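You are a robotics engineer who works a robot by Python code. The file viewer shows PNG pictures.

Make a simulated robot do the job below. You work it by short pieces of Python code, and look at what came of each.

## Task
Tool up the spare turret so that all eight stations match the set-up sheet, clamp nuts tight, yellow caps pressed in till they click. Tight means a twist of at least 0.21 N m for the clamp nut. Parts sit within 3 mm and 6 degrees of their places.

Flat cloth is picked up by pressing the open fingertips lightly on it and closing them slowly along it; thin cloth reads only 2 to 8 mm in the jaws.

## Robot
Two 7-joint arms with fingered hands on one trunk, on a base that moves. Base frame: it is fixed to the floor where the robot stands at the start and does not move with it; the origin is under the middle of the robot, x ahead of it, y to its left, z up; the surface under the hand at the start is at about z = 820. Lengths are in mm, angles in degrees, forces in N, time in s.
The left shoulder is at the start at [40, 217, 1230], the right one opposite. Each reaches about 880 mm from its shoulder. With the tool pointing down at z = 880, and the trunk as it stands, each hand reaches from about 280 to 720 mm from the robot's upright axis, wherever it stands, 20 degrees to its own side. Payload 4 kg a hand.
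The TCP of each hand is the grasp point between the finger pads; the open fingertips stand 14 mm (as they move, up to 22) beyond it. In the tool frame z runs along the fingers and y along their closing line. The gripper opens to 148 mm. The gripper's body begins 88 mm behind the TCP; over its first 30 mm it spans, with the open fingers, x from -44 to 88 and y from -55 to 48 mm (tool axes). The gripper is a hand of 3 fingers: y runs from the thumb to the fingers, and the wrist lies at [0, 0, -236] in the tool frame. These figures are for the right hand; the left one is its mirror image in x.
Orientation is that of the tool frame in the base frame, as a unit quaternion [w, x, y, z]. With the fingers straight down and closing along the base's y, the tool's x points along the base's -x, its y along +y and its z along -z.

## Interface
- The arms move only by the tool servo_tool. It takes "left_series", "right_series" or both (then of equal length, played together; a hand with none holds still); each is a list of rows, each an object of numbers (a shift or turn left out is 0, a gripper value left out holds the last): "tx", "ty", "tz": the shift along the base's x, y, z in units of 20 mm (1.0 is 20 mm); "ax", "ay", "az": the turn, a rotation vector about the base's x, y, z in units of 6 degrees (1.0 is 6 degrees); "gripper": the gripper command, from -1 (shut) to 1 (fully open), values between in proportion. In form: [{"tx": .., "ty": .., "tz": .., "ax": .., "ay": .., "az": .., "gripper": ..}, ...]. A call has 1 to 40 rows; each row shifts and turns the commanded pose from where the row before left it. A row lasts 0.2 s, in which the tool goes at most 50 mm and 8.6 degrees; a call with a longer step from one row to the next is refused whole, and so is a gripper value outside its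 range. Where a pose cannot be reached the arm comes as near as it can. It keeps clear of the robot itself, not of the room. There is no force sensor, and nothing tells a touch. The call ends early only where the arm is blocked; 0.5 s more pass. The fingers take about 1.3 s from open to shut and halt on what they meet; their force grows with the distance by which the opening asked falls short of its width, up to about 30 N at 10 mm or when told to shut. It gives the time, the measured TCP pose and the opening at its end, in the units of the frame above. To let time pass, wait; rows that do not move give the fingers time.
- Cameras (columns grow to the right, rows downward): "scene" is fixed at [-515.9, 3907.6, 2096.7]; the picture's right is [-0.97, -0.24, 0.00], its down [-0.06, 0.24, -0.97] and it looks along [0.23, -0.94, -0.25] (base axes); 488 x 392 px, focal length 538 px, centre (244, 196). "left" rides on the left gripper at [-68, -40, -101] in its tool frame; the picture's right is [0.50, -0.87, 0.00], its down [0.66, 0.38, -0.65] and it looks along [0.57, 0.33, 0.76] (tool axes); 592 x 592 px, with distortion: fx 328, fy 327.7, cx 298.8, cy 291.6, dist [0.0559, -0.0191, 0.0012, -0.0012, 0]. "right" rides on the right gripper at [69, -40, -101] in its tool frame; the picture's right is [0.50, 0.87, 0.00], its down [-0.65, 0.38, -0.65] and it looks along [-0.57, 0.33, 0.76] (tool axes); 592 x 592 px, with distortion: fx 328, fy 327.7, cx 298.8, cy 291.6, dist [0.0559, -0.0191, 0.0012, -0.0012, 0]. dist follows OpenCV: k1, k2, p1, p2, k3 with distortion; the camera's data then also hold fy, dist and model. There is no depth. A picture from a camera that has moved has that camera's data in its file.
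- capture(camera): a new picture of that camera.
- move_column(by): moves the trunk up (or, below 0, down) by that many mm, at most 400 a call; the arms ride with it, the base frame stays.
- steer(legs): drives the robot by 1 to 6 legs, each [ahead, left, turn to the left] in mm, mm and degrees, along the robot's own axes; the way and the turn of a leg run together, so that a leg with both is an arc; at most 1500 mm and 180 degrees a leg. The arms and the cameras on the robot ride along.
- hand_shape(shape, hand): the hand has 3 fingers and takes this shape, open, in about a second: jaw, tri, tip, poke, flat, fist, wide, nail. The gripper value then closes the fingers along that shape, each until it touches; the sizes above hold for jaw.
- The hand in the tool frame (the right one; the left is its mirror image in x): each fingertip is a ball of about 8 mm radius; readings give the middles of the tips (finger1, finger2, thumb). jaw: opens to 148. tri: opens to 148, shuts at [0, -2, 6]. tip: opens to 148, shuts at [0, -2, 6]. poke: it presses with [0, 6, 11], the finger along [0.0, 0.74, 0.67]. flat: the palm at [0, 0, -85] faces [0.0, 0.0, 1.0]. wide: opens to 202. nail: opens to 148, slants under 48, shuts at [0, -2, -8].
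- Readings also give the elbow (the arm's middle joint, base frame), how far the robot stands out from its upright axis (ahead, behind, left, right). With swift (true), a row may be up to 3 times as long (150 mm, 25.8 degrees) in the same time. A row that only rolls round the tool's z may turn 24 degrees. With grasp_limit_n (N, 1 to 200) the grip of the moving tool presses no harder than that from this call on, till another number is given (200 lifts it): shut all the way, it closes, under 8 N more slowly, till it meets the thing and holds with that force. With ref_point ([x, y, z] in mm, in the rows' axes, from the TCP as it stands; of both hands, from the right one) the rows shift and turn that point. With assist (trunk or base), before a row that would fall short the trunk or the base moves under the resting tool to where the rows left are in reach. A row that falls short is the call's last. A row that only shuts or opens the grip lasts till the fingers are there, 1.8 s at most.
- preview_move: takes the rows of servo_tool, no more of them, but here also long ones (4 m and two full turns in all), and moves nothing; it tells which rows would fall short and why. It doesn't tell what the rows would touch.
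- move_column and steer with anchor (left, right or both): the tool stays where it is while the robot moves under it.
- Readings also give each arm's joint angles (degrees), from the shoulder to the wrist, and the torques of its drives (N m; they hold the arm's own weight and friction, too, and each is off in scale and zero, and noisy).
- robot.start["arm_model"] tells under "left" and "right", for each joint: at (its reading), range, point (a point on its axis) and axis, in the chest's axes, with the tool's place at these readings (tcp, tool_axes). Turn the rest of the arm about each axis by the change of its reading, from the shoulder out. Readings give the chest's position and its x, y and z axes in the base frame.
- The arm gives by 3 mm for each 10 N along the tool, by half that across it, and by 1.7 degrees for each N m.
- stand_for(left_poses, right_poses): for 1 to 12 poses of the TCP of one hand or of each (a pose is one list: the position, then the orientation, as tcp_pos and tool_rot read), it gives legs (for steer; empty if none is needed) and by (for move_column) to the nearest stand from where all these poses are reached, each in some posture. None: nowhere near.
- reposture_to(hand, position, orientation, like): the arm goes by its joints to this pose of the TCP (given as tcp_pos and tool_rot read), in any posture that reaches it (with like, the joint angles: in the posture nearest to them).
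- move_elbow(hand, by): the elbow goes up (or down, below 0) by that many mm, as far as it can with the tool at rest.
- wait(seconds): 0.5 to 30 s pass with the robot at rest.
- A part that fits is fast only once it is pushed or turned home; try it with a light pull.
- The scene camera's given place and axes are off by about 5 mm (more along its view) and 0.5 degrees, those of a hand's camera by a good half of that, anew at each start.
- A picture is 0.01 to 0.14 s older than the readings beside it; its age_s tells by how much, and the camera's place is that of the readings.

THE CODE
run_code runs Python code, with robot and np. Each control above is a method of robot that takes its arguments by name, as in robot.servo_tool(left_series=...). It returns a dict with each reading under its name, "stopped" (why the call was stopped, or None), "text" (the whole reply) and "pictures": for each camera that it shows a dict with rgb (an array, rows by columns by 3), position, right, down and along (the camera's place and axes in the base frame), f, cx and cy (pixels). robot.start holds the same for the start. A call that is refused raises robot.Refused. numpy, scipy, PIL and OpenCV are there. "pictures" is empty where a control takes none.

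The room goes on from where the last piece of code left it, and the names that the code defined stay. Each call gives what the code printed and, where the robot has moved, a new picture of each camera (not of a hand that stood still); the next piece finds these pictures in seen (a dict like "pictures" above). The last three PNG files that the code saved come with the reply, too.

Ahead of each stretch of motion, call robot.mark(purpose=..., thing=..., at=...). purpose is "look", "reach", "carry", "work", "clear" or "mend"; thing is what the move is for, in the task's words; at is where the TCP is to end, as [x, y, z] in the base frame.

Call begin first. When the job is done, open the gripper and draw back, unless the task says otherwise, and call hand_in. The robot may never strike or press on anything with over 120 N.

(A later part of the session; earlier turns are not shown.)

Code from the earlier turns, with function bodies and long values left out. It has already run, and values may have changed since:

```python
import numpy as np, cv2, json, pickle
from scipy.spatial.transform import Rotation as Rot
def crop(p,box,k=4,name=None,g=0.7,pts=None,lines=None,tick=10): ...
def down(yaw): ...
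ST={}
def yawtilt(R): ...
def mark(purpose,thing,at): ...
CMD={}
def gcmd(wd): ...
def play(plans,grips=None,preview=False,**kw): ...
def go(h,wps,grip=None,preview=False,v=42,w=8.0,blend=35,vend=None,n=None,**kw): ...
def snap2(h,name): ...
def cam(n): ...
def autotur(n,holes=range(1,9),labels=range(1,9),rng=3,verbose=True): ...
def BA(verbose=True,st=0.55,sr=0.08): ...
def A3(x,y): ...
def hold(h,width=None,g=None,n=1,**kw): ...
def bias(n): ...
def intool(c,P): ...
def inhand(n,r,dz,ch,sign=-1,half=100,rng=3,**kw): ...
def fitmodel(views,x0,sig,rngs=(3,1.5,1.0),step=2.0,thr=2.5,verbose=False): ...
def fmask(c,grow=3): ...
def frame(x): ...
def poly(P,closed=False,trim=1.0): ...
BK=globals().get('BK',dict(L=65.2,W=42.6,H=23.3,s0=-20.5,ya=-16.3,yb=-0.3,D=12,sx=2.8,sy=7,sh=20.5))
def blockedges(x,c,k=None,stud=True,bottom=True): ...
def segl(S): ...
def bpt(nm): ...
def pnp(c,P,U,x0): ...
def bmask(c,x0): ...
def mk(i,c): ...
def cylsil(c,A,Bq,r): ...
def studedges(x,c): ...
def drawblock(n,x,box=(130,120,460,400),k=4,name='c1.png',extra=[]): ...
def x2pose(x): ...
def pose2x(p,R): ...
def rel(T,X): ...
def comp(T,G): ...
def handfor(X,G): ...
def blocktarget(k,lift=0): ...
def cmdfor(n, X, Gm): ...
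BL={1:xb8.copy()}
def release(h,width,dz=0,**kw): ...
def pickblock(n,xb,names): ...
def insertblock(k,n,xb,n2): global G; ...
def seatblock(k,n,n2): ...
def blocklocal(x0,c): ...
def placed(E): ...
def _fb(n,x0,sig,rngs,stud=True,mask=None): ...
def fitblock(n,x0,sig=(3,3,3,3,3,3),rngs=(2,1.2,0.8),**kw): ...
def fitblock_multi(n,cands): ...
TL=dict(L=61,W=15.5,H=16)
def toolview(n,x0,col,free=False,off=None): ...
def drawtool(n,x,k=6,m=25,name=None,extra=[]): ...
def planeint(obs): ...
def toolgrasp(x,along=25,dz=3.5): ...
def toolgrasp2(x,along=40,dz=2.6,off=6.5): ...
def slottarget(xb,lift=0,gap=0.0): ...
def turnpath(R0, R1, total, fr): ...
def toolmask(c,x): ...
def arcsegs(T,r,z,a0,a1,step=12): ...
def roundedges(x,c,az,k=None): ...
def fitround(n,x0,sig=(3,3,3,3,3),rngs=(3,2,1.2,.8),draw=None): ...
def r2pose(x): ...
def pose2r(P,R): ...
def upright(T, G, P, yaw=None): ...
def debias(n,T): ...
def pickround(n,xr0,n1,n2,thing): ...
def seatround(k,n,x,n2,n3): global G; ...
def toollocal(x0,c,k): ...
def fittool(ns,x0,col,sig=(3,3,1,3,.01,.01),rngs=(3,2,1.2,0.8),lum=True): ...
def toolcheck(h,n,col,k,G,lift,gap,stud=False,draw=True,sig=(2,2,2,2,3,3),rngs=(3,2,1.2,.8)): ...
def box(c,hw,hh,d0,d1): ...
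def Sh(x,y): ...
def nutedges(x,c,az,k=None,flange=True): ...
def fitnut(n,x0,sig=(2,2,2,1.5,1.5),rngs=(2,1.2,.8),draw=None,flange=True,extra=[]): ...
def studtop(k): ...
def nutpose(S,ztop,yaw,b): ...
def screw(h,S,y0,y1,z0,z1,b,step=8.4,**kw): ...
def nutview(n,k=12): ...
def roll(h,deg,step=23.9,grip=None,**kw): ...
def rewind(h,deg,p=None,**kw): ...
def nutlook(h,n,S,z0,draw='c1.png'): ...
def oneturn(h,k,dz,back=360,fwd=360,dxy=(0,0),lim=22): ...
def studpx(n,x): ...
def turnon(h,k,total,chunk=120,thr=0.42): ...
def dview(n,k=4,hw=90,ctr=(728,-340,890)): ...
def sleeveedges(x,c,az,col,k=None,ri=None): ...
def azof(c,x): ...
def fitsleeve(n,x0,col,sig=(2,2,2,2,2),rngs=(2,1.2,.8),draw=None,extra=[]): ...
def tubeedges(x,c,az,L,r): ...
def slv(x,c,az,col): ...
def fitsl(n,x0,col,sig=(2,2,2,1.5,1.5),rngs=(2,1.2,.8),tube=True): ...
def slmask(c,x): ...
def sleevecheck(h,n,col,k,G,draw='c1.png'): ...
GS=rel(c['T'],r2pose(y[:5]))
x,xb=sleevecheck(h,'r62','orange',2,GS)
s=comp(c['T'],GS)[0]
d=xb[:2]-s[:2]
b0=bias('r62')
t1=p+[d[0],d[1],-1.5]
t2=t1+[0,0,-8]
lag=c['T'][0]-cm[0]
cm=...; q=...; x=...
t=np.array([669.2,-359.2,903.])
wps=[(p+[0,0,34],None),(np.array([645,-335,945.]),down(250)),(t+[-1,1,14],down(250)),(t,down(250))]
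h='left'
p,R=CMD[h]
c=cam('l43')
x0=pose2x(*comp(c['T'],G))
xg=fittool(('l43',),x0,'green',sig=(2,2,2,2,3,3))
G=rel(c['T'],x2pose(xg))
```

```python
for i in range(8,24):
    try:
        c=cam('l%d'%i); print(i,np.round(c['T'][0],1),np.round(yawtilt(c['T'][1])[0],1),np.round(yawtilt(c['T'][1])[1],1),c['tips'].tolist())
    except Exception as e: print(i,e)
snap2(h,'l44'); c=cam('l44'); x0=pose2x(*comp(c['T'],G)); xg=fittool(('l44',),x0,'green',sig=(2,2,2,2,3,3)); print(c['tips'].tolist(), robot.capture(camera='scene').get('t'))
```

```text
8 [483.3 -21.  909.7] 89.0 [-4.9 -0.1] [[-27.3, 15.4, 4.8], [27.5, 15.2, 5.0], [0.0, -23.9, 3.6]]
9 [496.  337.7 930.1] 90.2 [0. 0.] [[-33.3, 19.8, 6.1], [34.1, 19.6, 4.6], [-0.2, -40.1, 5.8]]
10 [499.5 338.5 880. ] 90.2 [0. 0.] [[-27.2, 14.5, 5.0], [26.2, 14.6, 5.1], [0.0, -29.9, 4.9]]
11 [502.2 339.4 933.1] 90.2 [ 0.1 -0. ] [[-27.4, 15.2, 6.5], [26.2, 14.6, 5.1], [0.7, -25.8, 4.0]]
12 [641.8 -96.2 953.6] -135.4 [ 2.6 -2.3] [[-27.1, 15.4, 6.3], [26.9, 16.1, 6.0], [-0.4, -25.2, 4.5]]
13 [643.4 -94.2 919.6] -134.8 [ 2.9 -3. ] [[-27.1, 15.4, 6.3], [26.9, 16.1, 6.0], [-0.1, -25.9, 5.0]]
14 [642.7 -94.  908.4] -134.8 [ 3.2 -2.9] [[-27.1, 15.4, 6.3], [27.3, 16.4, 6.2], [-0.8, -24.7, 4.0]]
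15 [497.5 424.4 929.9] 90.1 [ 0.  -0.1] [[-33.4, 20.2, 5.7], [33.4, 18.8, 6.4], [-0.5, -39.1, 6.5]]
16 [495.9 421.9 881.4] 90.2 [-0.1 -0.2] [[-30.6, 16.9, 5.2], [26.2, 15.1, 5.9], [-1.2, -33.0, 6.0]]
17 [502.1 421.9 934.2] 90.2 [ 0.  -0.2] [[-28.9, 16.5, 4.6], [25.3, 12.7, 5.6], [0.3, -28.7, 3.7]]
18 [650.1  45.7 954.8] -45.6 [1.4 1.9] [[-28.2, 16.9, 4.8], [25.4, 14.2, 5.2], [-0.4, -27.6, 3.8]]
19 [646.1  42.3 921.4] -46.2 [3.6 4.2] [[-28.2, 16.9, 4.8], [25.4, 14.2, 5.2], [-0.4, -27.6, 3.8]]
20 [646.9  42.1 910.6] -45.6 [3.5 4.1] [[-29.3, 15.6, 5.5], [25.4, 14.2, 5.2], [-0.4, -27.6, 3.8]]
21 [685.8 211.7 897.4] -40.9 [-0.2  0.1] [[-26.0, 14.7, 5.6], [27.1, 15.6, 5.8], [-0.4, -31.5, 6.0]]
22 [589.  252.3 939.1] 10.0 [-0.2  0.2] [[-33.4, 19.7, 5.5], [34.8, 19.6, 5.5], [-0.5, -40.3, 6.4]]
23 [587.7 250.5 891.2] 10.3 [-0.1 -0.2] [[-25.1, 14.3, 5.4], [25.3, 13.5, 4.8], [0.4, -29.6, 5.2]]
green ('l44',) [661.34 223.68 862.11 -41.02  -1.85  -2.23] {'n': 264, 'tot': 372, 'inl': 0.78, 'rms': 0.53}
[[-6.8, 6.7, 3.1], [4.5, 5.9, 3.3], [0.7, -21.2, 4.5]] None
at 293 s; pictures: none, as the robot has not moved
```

```python
for i in range(19,42):
    try:
        c=cam('r%d'%i); print(i,np.round(c['T'][0],1),np.round(yawtilt(c['T'][1])[0],1),np.round(yawtilt(c['T'][1])[1],1),c['tips'].tolist())
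    except Exception as e: print(i,e)
```

```text
19 [ 577.3 -502.8  838.2] 66.0 [0.1 0.1] [[26.8, 15.4, 6.3], [-25.6, 15.1, 6.1], [-0.1, -30.1, 5.9]]
20 [ 579.  -502.2  837.3] 66.0 [0.1 0.2] [[10.5, 7.5, 4.2], [-11.3, 8.7, 4.9], [0.4, -18.1, 5.9]]
21 [ 578.9 -501.9  837.7] 66.1 [0.1 0.2] [[16.9, 9.9, 6.0], [-11.7, 8.1, 6.8], [-0.4, -21.9, 6.2]]
22 [ 579.  -502.2  858. ] 66.0 [0.1 0.1] [[9.9, 7.0, 3.8], [-5.7, 5.9, 4.6], [0.2, -20.8, 6.2]]
23 [ 597.7 -493.   866.5] -113.2 [-0.1  0.1] [[22.5, 13.4, 5.4], [-23.1, 13.6, 5.3], [-0.5, -27.0, 6.4]]
24 [ 598.6 -494.8  836.8] -112.3 [-0.2  0.2] [[16.1, 8.6, 4.5], [-10.0, 7.8, 6.8], [0.4, -22.3, 6.2]]
25 [ 599.1 -495.   865.5] -112.3 [-0.3  0.1] [[7.5, 5.7, 2.2], [-5.0, 5.5, 4.2], [0.2, -20.0, 5.9]]
26 [450.3  -5.3 954.1] -1.2 [-0.8 -3.8] [[7.7, 4.9, 3.2], [-4.0, 5.1, 4.4], [0.1, -20.8, 5.7]]
27 [449.6  -5.8 930.7] -2.9 [-1.8 -1.9] [[7.7, 4.9, 3.2], [-4.0, 5.1, 4.4], [0.1, -20.8, 5.7]]
28 [450.3  -5.4 927.9] -2.4 [-1.6 -2.4] [[7.7, 4.9, 3.2], [-4.0, 5.1, 4.4], [0.1, -20.8, 5.7]]
29 [450.4  -5.1 928.6] -2.4 [-1.5 -2.4] [[22.1, 13.0, 5.1], [-23.9, 13.4, 4.3], [-0.1, -27.1, 6.2]]
30 [453.3  -5.4 927.7] -2.4 [-1.5 -2.4] [[23.7, 13.8, 6.0], [-24.7, 14.7, 5.6], [-0.6, -26.8, 5.7]]
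31 [ 457.8 -493.3  870.9] -124.7 [-0.1  0. ] [[22.8, 13.0, 6.1], [-24.7, 14.7, 5.6], [-0.6, -26.8, 5.7]]
32 [ 456.6 -493.7  837.3] -125.2 [-0.1  0.1] [[16.9, 9.3, 6.2], [-10.8, 8.0, 6.5], [0.5, -21.2, 6.1]]
33 [ 457.5 -494.1  867.7] -125.2 [-0.1  0.1] [[7.1, 6.2, 3.0], [-5.2, 5.6, 3.8], [0.3, -20.8, 4.6]]
34 [682.2  52.8 955.4] -136.4 [-2.2  1.6] [[9.0, 4.4, 2.2], [-4.9, 4.9, 4.2], [0.6, -22.0, 6.2]]
35 [681.5  52.  934.2] -136.4 [-1.2  1.5] [[9.0, 4.4, 2.2], [-4.9, 4.9, 4.2], [0.6, -22.0, 6.2]]
36 [680.5  51.4 929.7] -136.4 [-1.2  1.6] [[7.9, 4.4, 2.8], [-4.9, 4.9, 4.2], [-0.4, -21.3, 4.7]]
37 [680.8  51.2 929.7] -136.5 [-1.2  1.6] [[7.9, 4.4, 2.8], [-4.9, 4.9, 4.2], [-0.4, -21.3, 4.7]]
38 [681.6  50.8 929.7] -136.4 [-1.3  1.5] [[7.9, 4.4, 2.8], [-4.9, 4.9, 4.2], [-0.4, -21.3, 4.7]]
39 [681.9  51.  928.2] -136.4 [-1.2  1.6] [[7.9, 4.4, 2.8], [-4.9, 4.9, 4.2], [-0.4, -21.3, 4.7]]
40 [679.5  49.7 927.8] -136.4 [-1.2  1.5] [[21.3, 13.3, 6.1], [-24.2, 14.4, 6.8], [0.7, -26.4, 5.8]]
41 [ 575.3 -220.7  880.6] -119.8 [-0.2 -0.1] [[25.3, 14.1, 6.4], [-24.0, 12.9, 5.4], [0.1, -29.0, 6.6]]
at 293 s; pictures: none, as the robot has not moved
```

```python
h='left'; p,R0=CMD[h]
t,R=handfor(slottarget(BL[4],33,2.3),G); t=t-[1.0,0.5,1.0]; print(t,yawtilt(R))
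mark('carry','green tool to station 4',t)
wps=[(np.array([684,180,955.]),None),(np.array([668,100,972.]),None),(t*[1,1,0]+[0,14,972],R),(t,R)]
print(go(h,wps,preview=True,v=38,blend=22,vend=0.4)['text'][:30])
r=go(h,wps,v=38,blend=22,vend=0.4)
x,xb,G=toolcheck(h,'l45','green',4,G,33,2.3); print(ST['left_joint angles'],cam('l45')['tips'].tolist())
```

```text
[ 658.09 -130.7   954.11] (135.1, array([-0.3,  2.9]))
13 rows; every row is in reach
left fingertips at the last pose, as now bent (base frame): [[568.0, -344.0, 953.0], [573.0, -355.0, 952.0], [595.0, -339.0, 952.0]]
every row is in reach
left fin
left 13 rows -> [ 662.11 -128.6   956.6 ] err [4.03 2.1  2.49] [-0.04 -0.07  0.28] w 20.6 t 297.2
l45 turret marks []
green ('l45',) [636.24 -94.29 953.88 -44.8   -0.67  -0.27] {'n': 269, 'tot': 372, 'inl': 0.7, 'rms': 0.61}
l45 block [ 651.91 -103.24  912.08  -44.39    0.14   -0.71] {'n': 113, 'tot': 202, 'inl': 0.89, 'rms': 0.44}
pred [636.12 -94.31 953.58 -44.8    0.02  -0.07] | bottom rear in slot [ 3.91  2.77 34.3 ] at mouth [57.91  2.39 34.55] bias [2.56 1.27 2.22] tcp above block 44.25695392416503
[86.7, -11.6, -90.9, 50.6, -129.2, 109.8, 72.0] [[-5.6, 5.9, 1.3], [4.5, 5.9, 3.3], [0.7, -21.2, 4.5]]
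at 297 s; pictures: scene, left, c1.png
```

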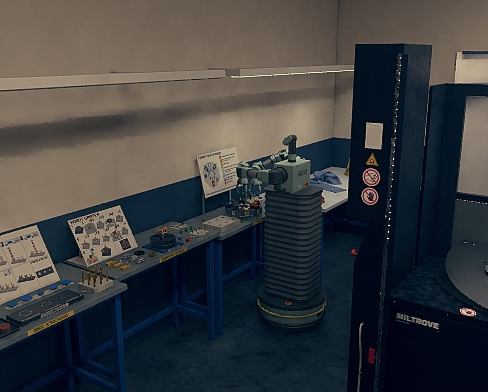

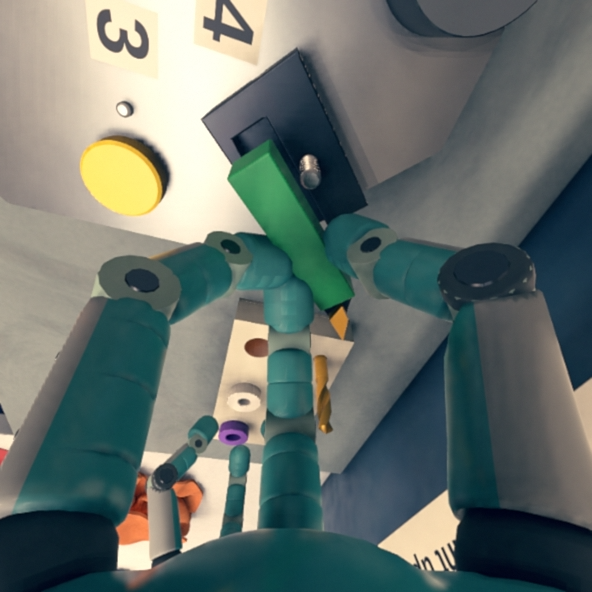

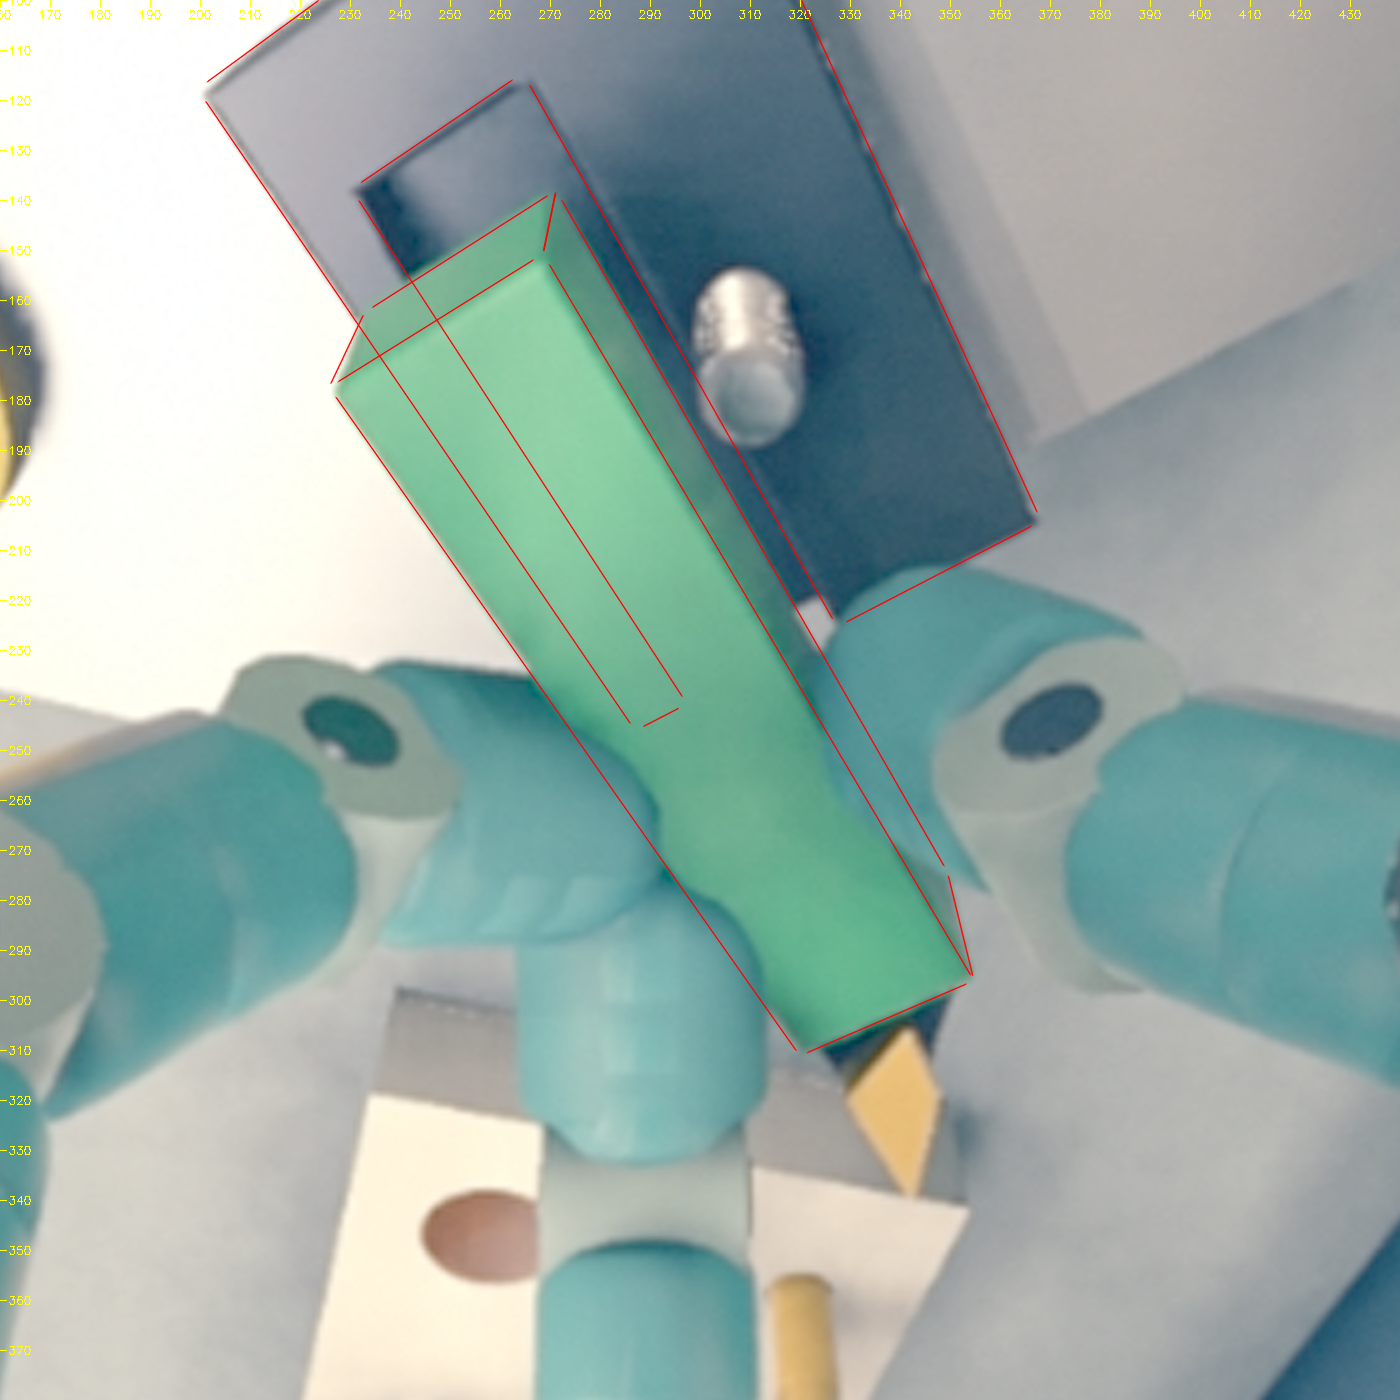

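```python
c=cam('l45')
xb2=fitblock('l45',np.r_[xb[:3],-45.0,0,0],sig=(1,1,.5,.4,.02,.02),rngs=(1.5,1.0,.8),stud=True,mask=toolmask(c,x))
xbm=np.r_[(xb[:3]+xb2[:3])/2,-44.8,0,0]
Gs=rel(c['T'],x2pose(np.r_[x[:4],x[4:]*0.5]))
w1=cmdfor('l45',slottarget(xbm,31,2.3),Gs); w2=cmdfor('l45',slottarget(xbm,11.5,2.3),Gs)
print(CMD[h][0],w1[0],w2[0])
mark('carry','green tool into the slot of station 4',w2[0]+[0,0,-6])
go(h,[w1,w2],v=7,w=3,blend=0,vend=0.5)
x,xb,G=toolcheck(h,'l46','green',4,Gs,11.5,2.3,stud=True); print(cam('l46')['tips'].tolist())
```

```text
l45 block [ 651.93 -103.18  912.29  -44.55   -0.     -0.  ] {'n': 152, 'tot': 242, 'inl': 0.86, 'rms': 0.51}
[ 658.09 -130.7   954.11] [ 654.98 -131.59  950.78] [ 654.98 -131.59  931.28]
left 5 rows -> [ 656.78 -130.33  933.5 ] err [1.8  1.26 2.22] [0.2  0.53 0.3 ] w 20.6 t 298.7
l46 turret marks []
green ('l46',) [632.31 -95.69 931.33 -44.38  -0.71   0.84] {'n': 275, 'tot': 372, 'inl': 0.8, 'rms': 0.59}
l46 block [ 651.88 -102.61  912.05  -44.74    0.12   -0.69] {'n': 125, 'tot': 242, 'inl': 0.76, 'rms': 0.58}
pred [632.33 -95.56 930.72 -44.84  -0.18   0.46] | bottom rear in slot [ 2.29 -1.53 11.78] at mouth [56.29 -1.19 10.98] bias [1.74 0.84 1.44] tcp above block 20.670155732488524
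[[-5.6, 5.9, 1.3], [4.5, 5.9, 3.3], [0.7, -21.2, 4.5]]
at 299 s; pictures: scene, left, c1.png
```

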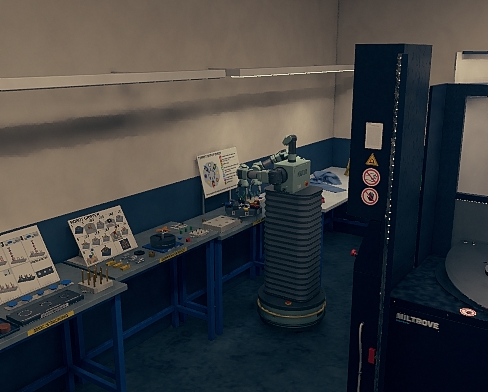

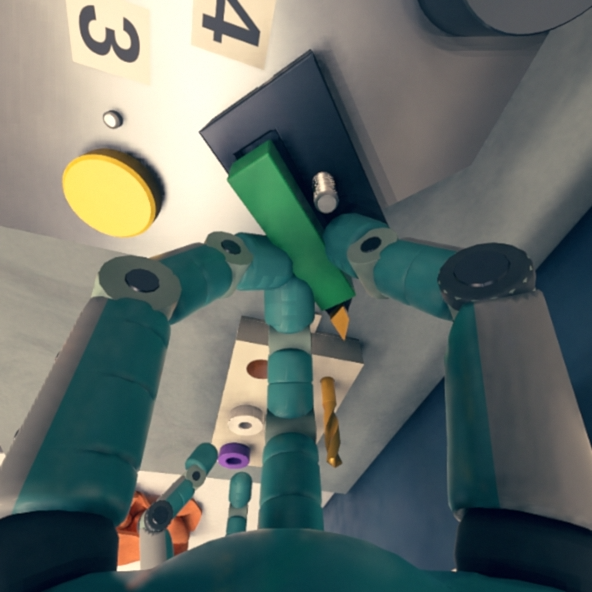

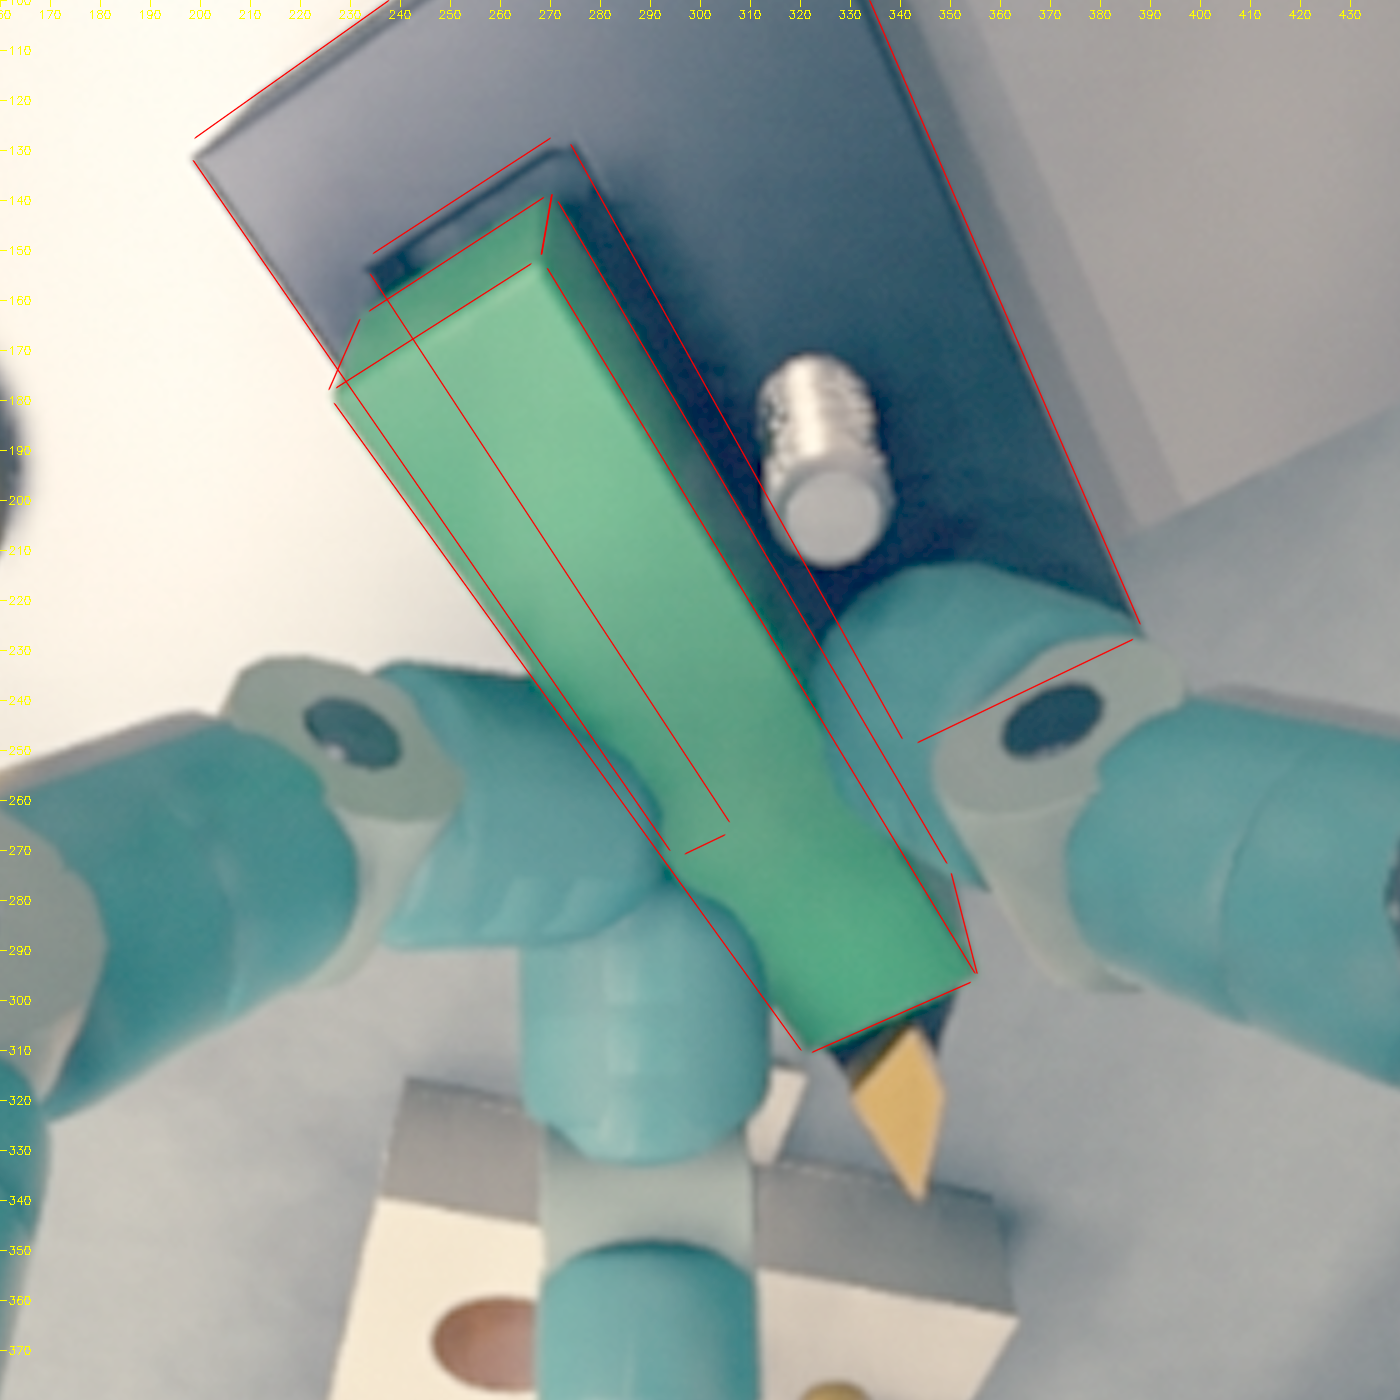

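```python
c=cam('l46'); print(BL[4])
def locs(x,xb):
    P,R=x2pose(np.r_[xb[:4],0,0]); T=frame(x)
    loc=lambda q:R.inv().apply(q-P)-[BK['s0'],(BK['ya']+BK['yb'])/2,-8.1]
    return loc(T((0,0,-TL['H']))),loc(T((54,0,-TL['H'])))
for st in (True,False):
    xb2=fitblock('l46',np.r_[652.1,-102.9,912.2,-44.7,0,0],sig=(1,1,.5,.4,.02,.02),rngs=(2,1.5,1.0,.8),stud=st,mask=toolmask(c,x)); print(locs(x,xb2))
crop(c,(190,90,400,300),6,'c1.png',g=0.5,lines=list(frame(x)(toollocal(x,c,TL)(TL['L'],TL['W']/2,TL['H'])))+list(frame(xb2)(blocklocal(xb2,c))))
```

```text
[ 653.47 -103.1   911.9   -45.05    0.15   -0.71]
l46 block [ 651.87 -102.6   911.92  -44.77   -0.      0.  ] {'n': 124, 'tot': 242, 'inl': 0.8, 'rms': 0.55}
(array([ 2.31, -1.54, 11.91]), array([56.31, -1.17, 11.11]))
l46 block [ 651.85 -102.6   911.92  -44.79   -0.      0.  ] {'n': 93, 'tot': 202, 'inl': 0.78, 'rms': 0.55}
(array([ 2.33, -1.53, 11.91]), array([56.32, -1.15, 11.12]))
at 299 s; pictures: c1.png
```

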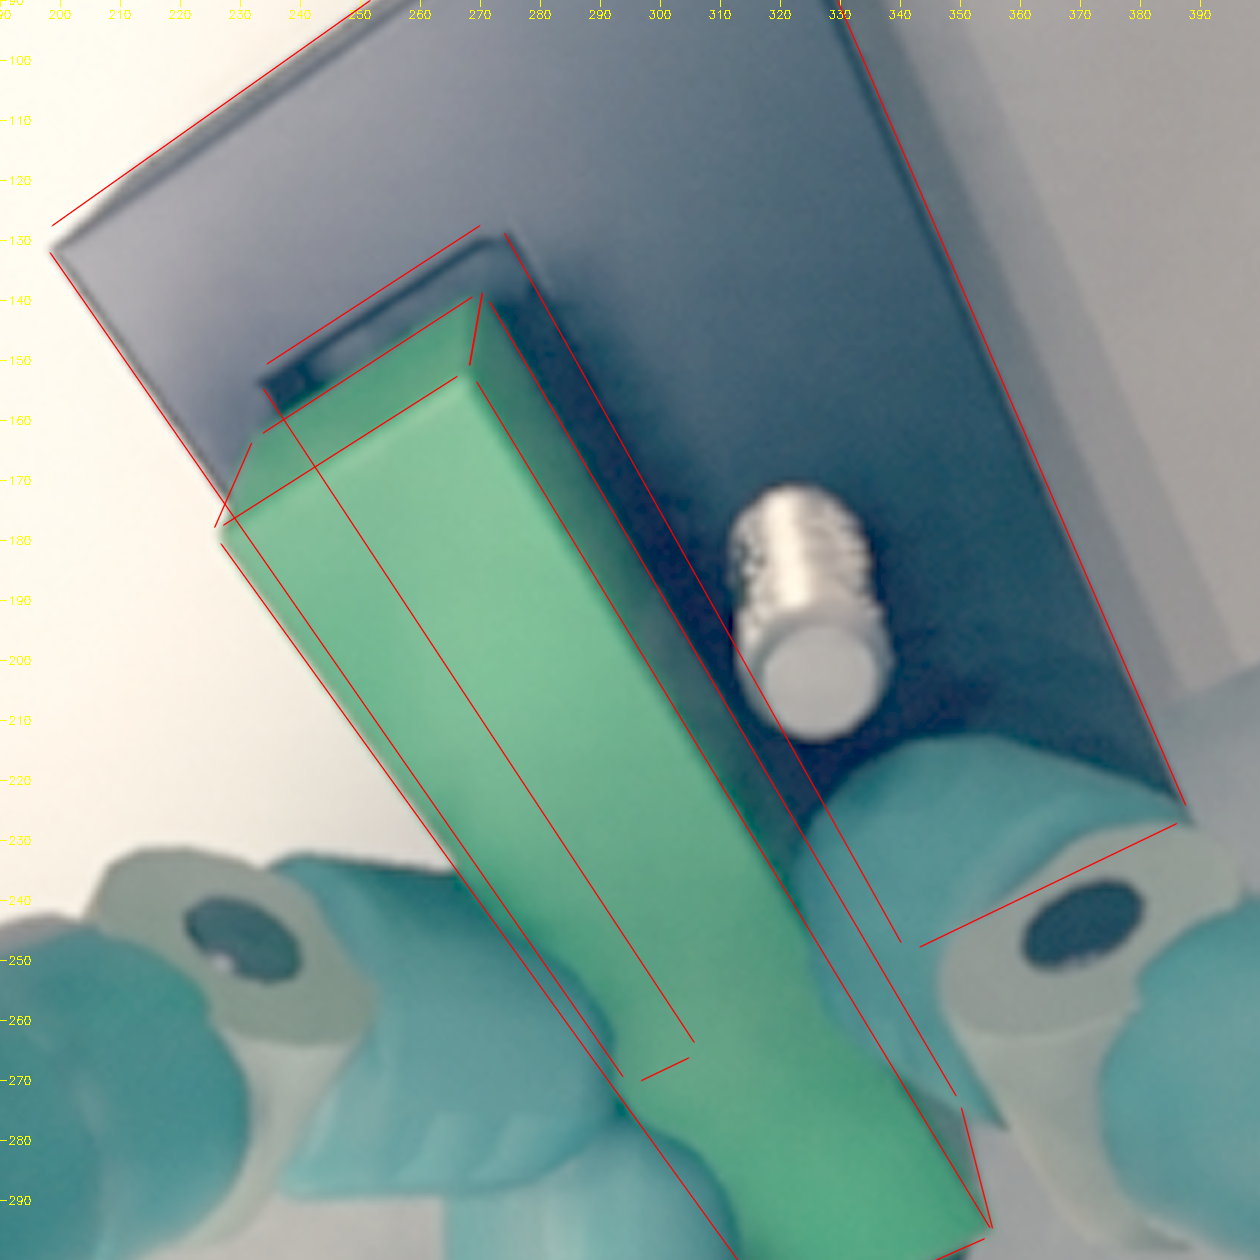

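```python
BL[4]=np.r_[BL[4][:4],0,0]
ux=np.r_[np.cos(np.radians(-44.8)),np.sin(np.radians(-44.8)),0]; uy=np.array([-ux[1],ux[0],0])
p,R=CMD[h]
go(h,[(p+uy*1.35+[0,0,-2.0],None)],v=2,vend=1.0)
def toolcheck2(h,n,col,k,G,xb0):
    snap2(h,n); c=cam(n); x0=pose2x(*comp(c['T'],G))
    x=fittool((n,),x0,col,sig=(1,1,1,1,1,1),rngs=(2,1.2,.8))
    xb=fitblock(n,np.r_[xb0[:4],0,0],sig=(1,1,.5,.3,.02,.02),rngs=(2.5,1.5,1.0,.8),stud=True,mask=toolmask(c,x))
    print('rear, mouth in slot',locs(x,xb),'bias',bias(n),'tcp above block',c['T'][0][2]-xb[2],c['tips'].tolist())
    crop(c,(190,90,400,340),5,'c1.png',g=0.5,lines=list(frame(x)(toollocal(x,c,TL)(TL['L'],TL['W']/2,TL['H'])))+list(frame(xb)(blocklocal(xb,c))))
    return x,xb
x,xb=toolcheck2(h,'l47','green',4,G,xb2)
```

```text
left 2 rows -> [ 656.92 -129.53  931.  ] err [0.99 1.1  1.72] [0.2  0.53 0.3 ] w 20.6 t 299.5
green ('l47',) [632.79 -94.6  929.52 -45.39  -0.71   1.03] {'n': 260, 'tot': 372, 'inl': 0.81, 'rms': 0.56}
l47 block [ 651.79 -102.65  911.91  -44.69   -0.01    0.  ] {'n': 120, 'tot': 242, 'inl': 0.8, 'rms': 0.57}
rear, mouth in slot (array([ 1.85, -0.3 , 10.11]), array([55.84, -0.97,  9.14])) bias [1.08 0.6  1.43] tcp above block 18.79100716621042 [[-5.6, 5.9, 1.3], [4.5, 5.9, 3.3], [0.3, -20.2, 5.1]]
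at 299 s; pictures: scene, c1.png
```

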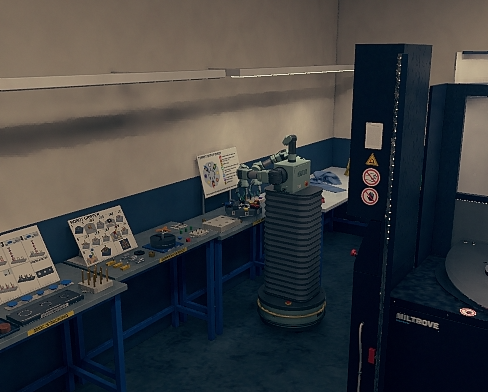

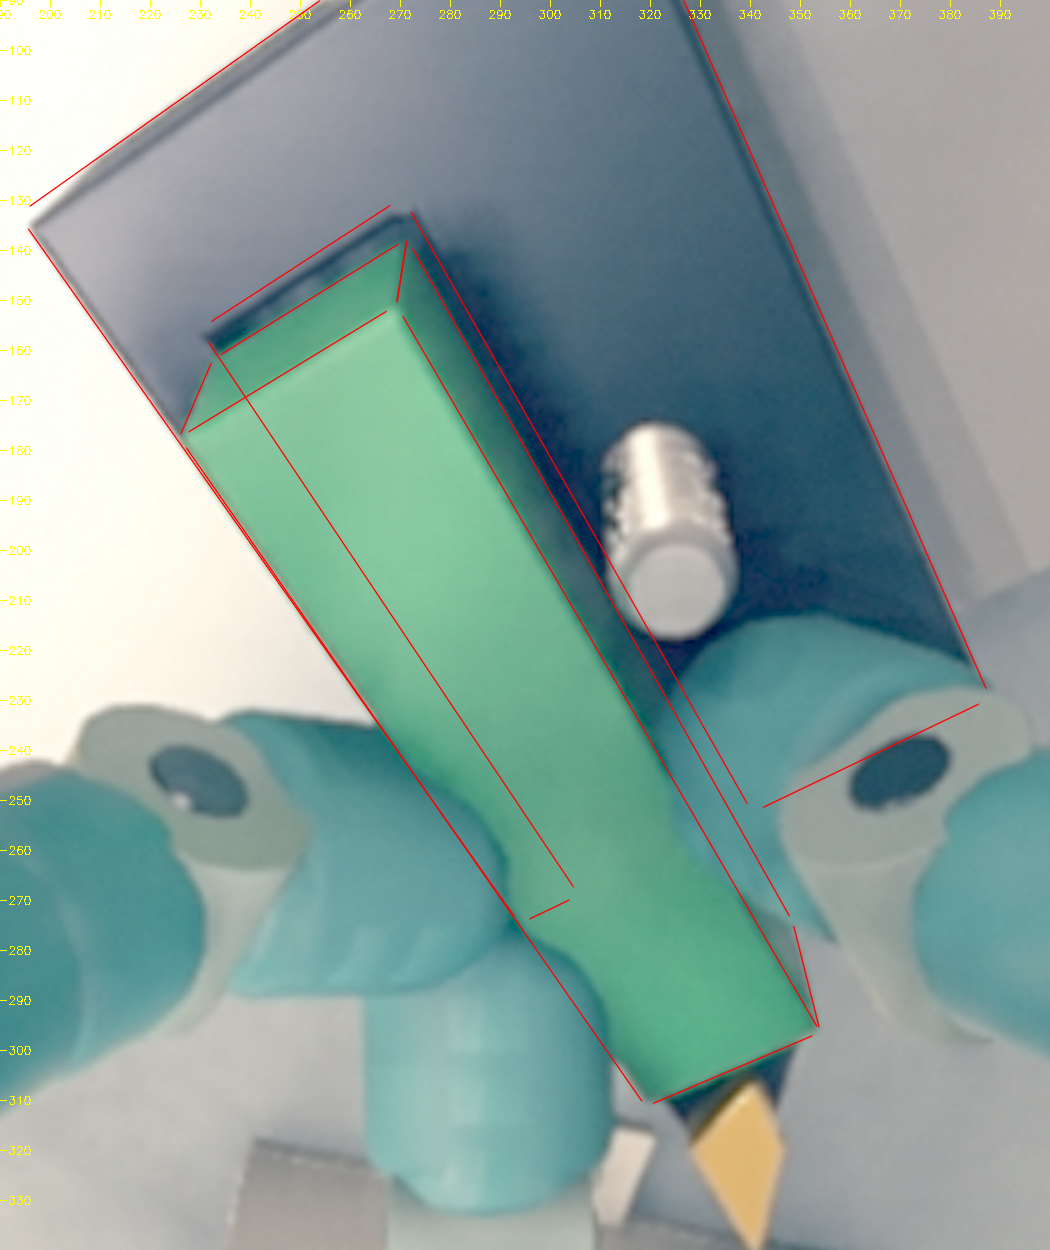

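```python
p,R=CMD[h]; c=cam('l47'); G=rel(c['T'],x2pose(x))
A=Rot.from_euler('z',0.55,degrees=True); piv=p-ux*14+uy*7
p1=piv+A.apply(p-piv)+uy*0.7+ux*0.3; R1=A*R
play({h:[(p,R),(p1+[0,0,-0.4],R1),(p1+[0,0,-2],R1),(p1+[0,0,-3.6],R1)]})
x,xb=toolcheck2(h,'l48','green',4,G,xb); print(ST['left_joint torques'])
```

```text
left 3 rows -> [ 659.39 -129.59  927.2 ] err [2.61 0.7  1.52] [0.48 0.22 0.15] w 20.6 t 300.3
green ('l48',) [634.11 -95.16 925.96 -44.66  -1.19   1.28] {'n': 264, 'tot': 372, 'inl': 0.79, 'rms': 0.54}
l48 block [ 652.19 -103.1   911.97  -44.69   -0.      0.  ] {'n': 139, 'tot': 242, 'inl': 0.75, 'rms': 0.58}
rear, mouth in slot (array([2.52, 0.13, 6.5 ]), array([56.5 ,  0.14,  5.3 ])) bias [2.01 0.17 1.28] tcp above block 14.990560131487427 [[-5.6, 5.9, 1.3], [4.5, 5.9, 3.3], [0.3, -20.2, 5.1]]
[20.15, -1.28, 3.79, 0.38, -0.54, -0.1, 0.06]
at 300 s; pictures: scene, left, c1.png
```

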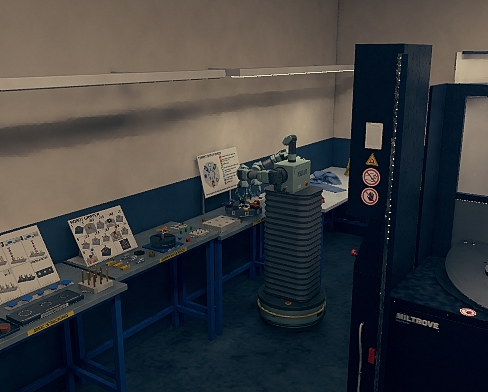

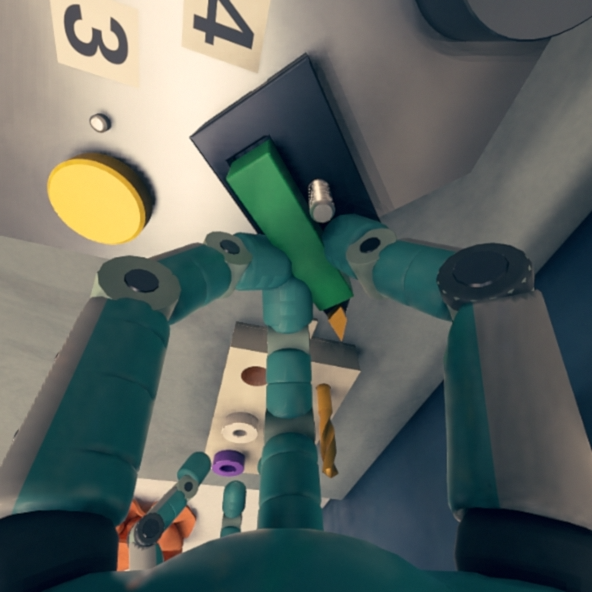

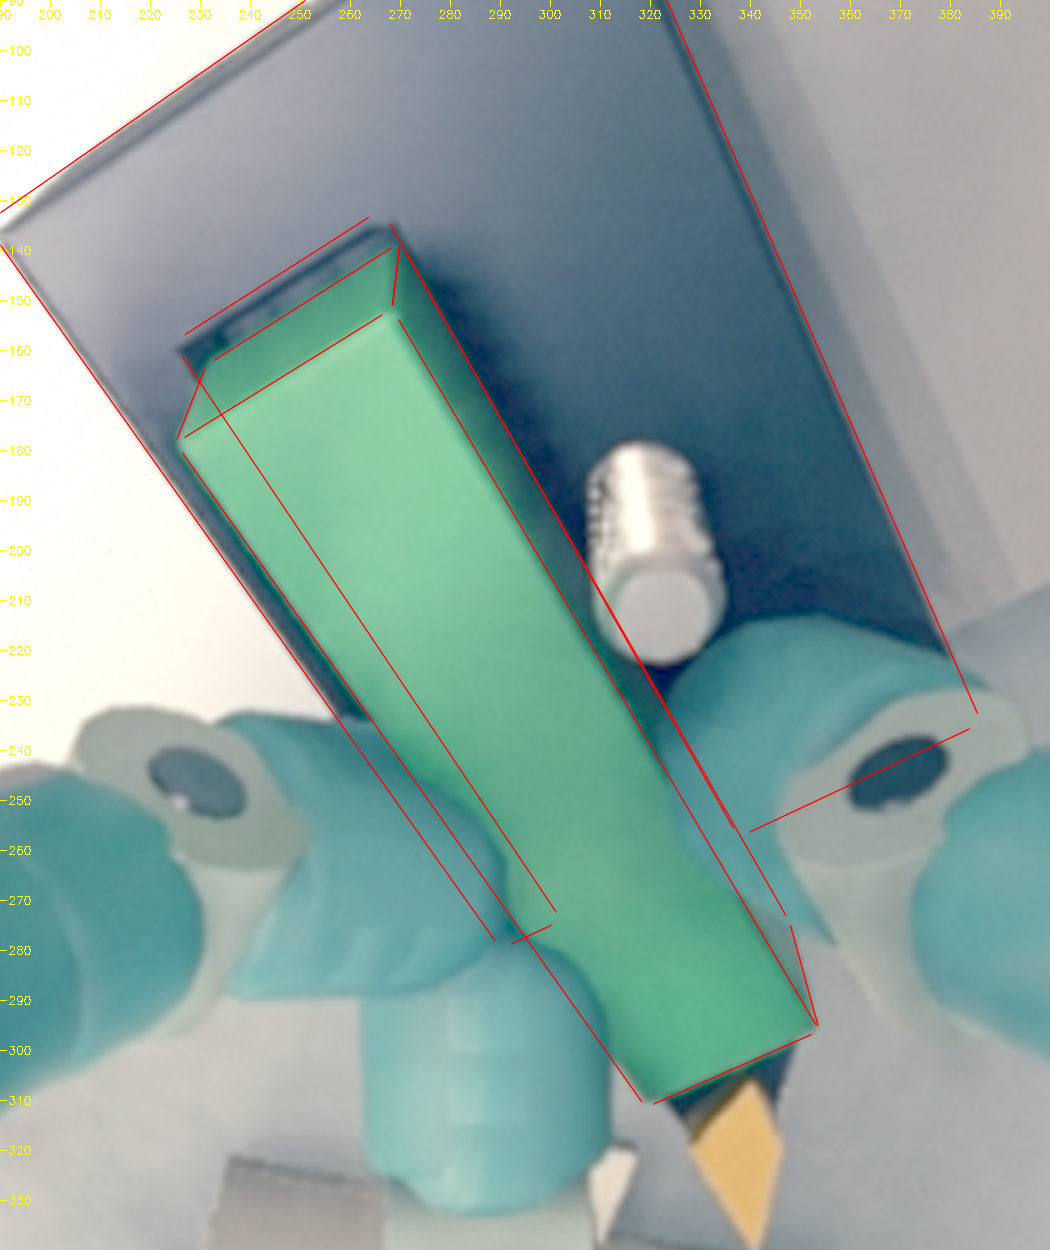

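```python
p,R=CMD[h]; c=cam('l48'); G=rel(c['T'],x2pose(x))
mark('work','slide the green tool against the stop',p-ux*2.5)
play({h:[(p,R),(p-ux*1.2+[0,0,-0.4],R),(p-ux*2.5+[0,0,-0.6],R)]})
x,xb=toolcheck2(h,'l49','green',4,G,xb); print(ST['left_joint torques'])
```

```text
left 2 rows -> [ 657.77 -128.37  928.2 ] err [2.77 0.16 3.12] [ 0.41 -0.11 -0.02] w 20.6 t 301.1
green ('l49',) [632.26 -93.57 925.41 -45.27  -1.29   0.51] {'n': 261, 'tot': 372, 'inl': 0.82, 'rms': 0.57}
l49 block [ 650.95 -102.34  911.98  -45.26   -0.      0.  ] {'n': 124, 'tot': 242, 'inl': 0.81, 'rms': 0.54}
rear, mouth in slot (array([1.78, 0.07, 5.93]), array([55.78,  0.05,  5.45])) bias [ 1.46 -0.01  1.95] tcp above block 15.046082147005563 [[-5.6, 5.9, 1.3], [4.5, 5.9, 3.3], [0.3, -20.2, 5.1]]
[19.91, 0.73, 3.67, 0.89, -0.31, 0.48, 0.17]
at 301 s; pictures: scene, c1.png
```

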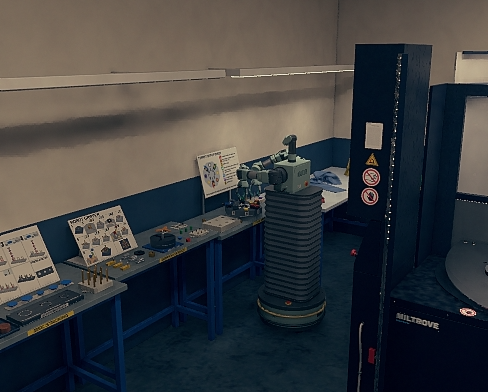

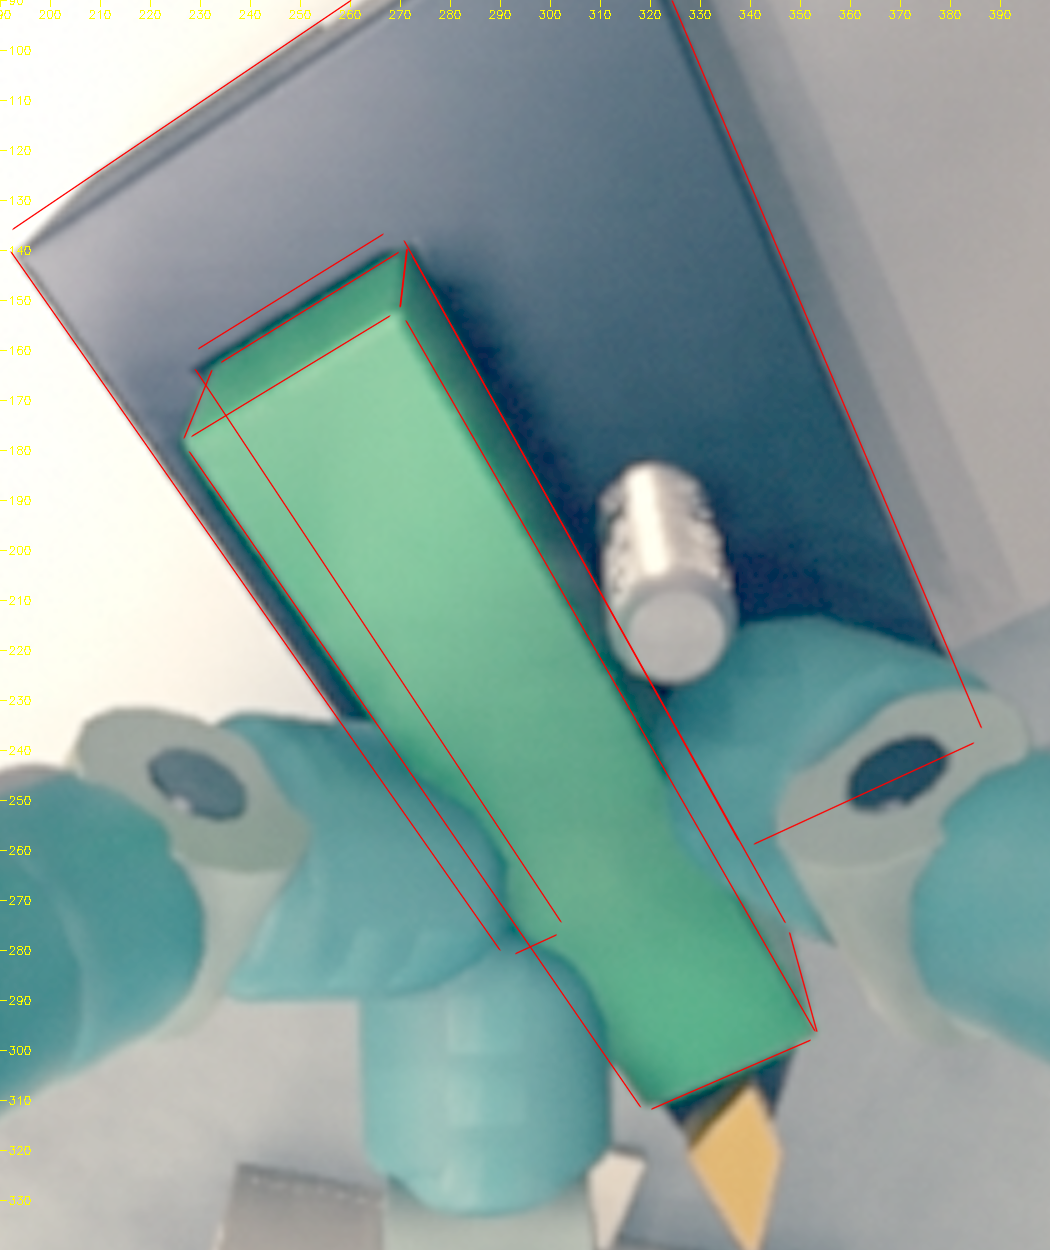

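```python
p,R=CMD[h]
mark('clear','green tool',p+[0,0,40])
hold(h,36,grasp_limit_n=200)
snap2(h,'l50'); c=cam('l50')
x0=pose2x(*slottarget(xb,0,1.2)); x=fittool(('l50',),x0,'green',sig=(2,2,2,1,1,2),rngs=(3,2,1.2,.8))
xb=fitblock('l50',np.r_[xb[:4],0,0],sig=(1,1,.5,.3,.02,.02),rngs=(2.5,1.5,1.0,.8),stud=True,mask=toolmask(c,x))
print(locs(x,xb))
crop(c,(170,90,400,350),5,'c1.png',g=0.5,lines=list(frame(x)(toollocal(x,c,TL)(TL['L'],TL['W']/2,TL['H'])))+list(frame(xb)(blocklocal(xb,c))))
```

```text
left grip -> 35.9 [[-20.9, 12.4, 5.3], [22.0, 11.6, 5.5], [0.3, -25.5, 5.6]] None t 303.0
green ('l50',) [632.71 -94.76 918.41 -44.8   -0.26  -1.27] {'n': 297, 'tot': 372, 'inl': 0.8, 'rms': 0.5}
l50 block [ 651.72 -102.86  912.36  -45.33   -0.      0.  ] {'n': 129, 'tot': 242, 'inl': 0.78, 'rms': 0.56}
(array([ 2.53, -0.37, -1.44]), array([56.51,  0.14, -0.24]))
at 303 s; pictures: scene, left, c1.png
```

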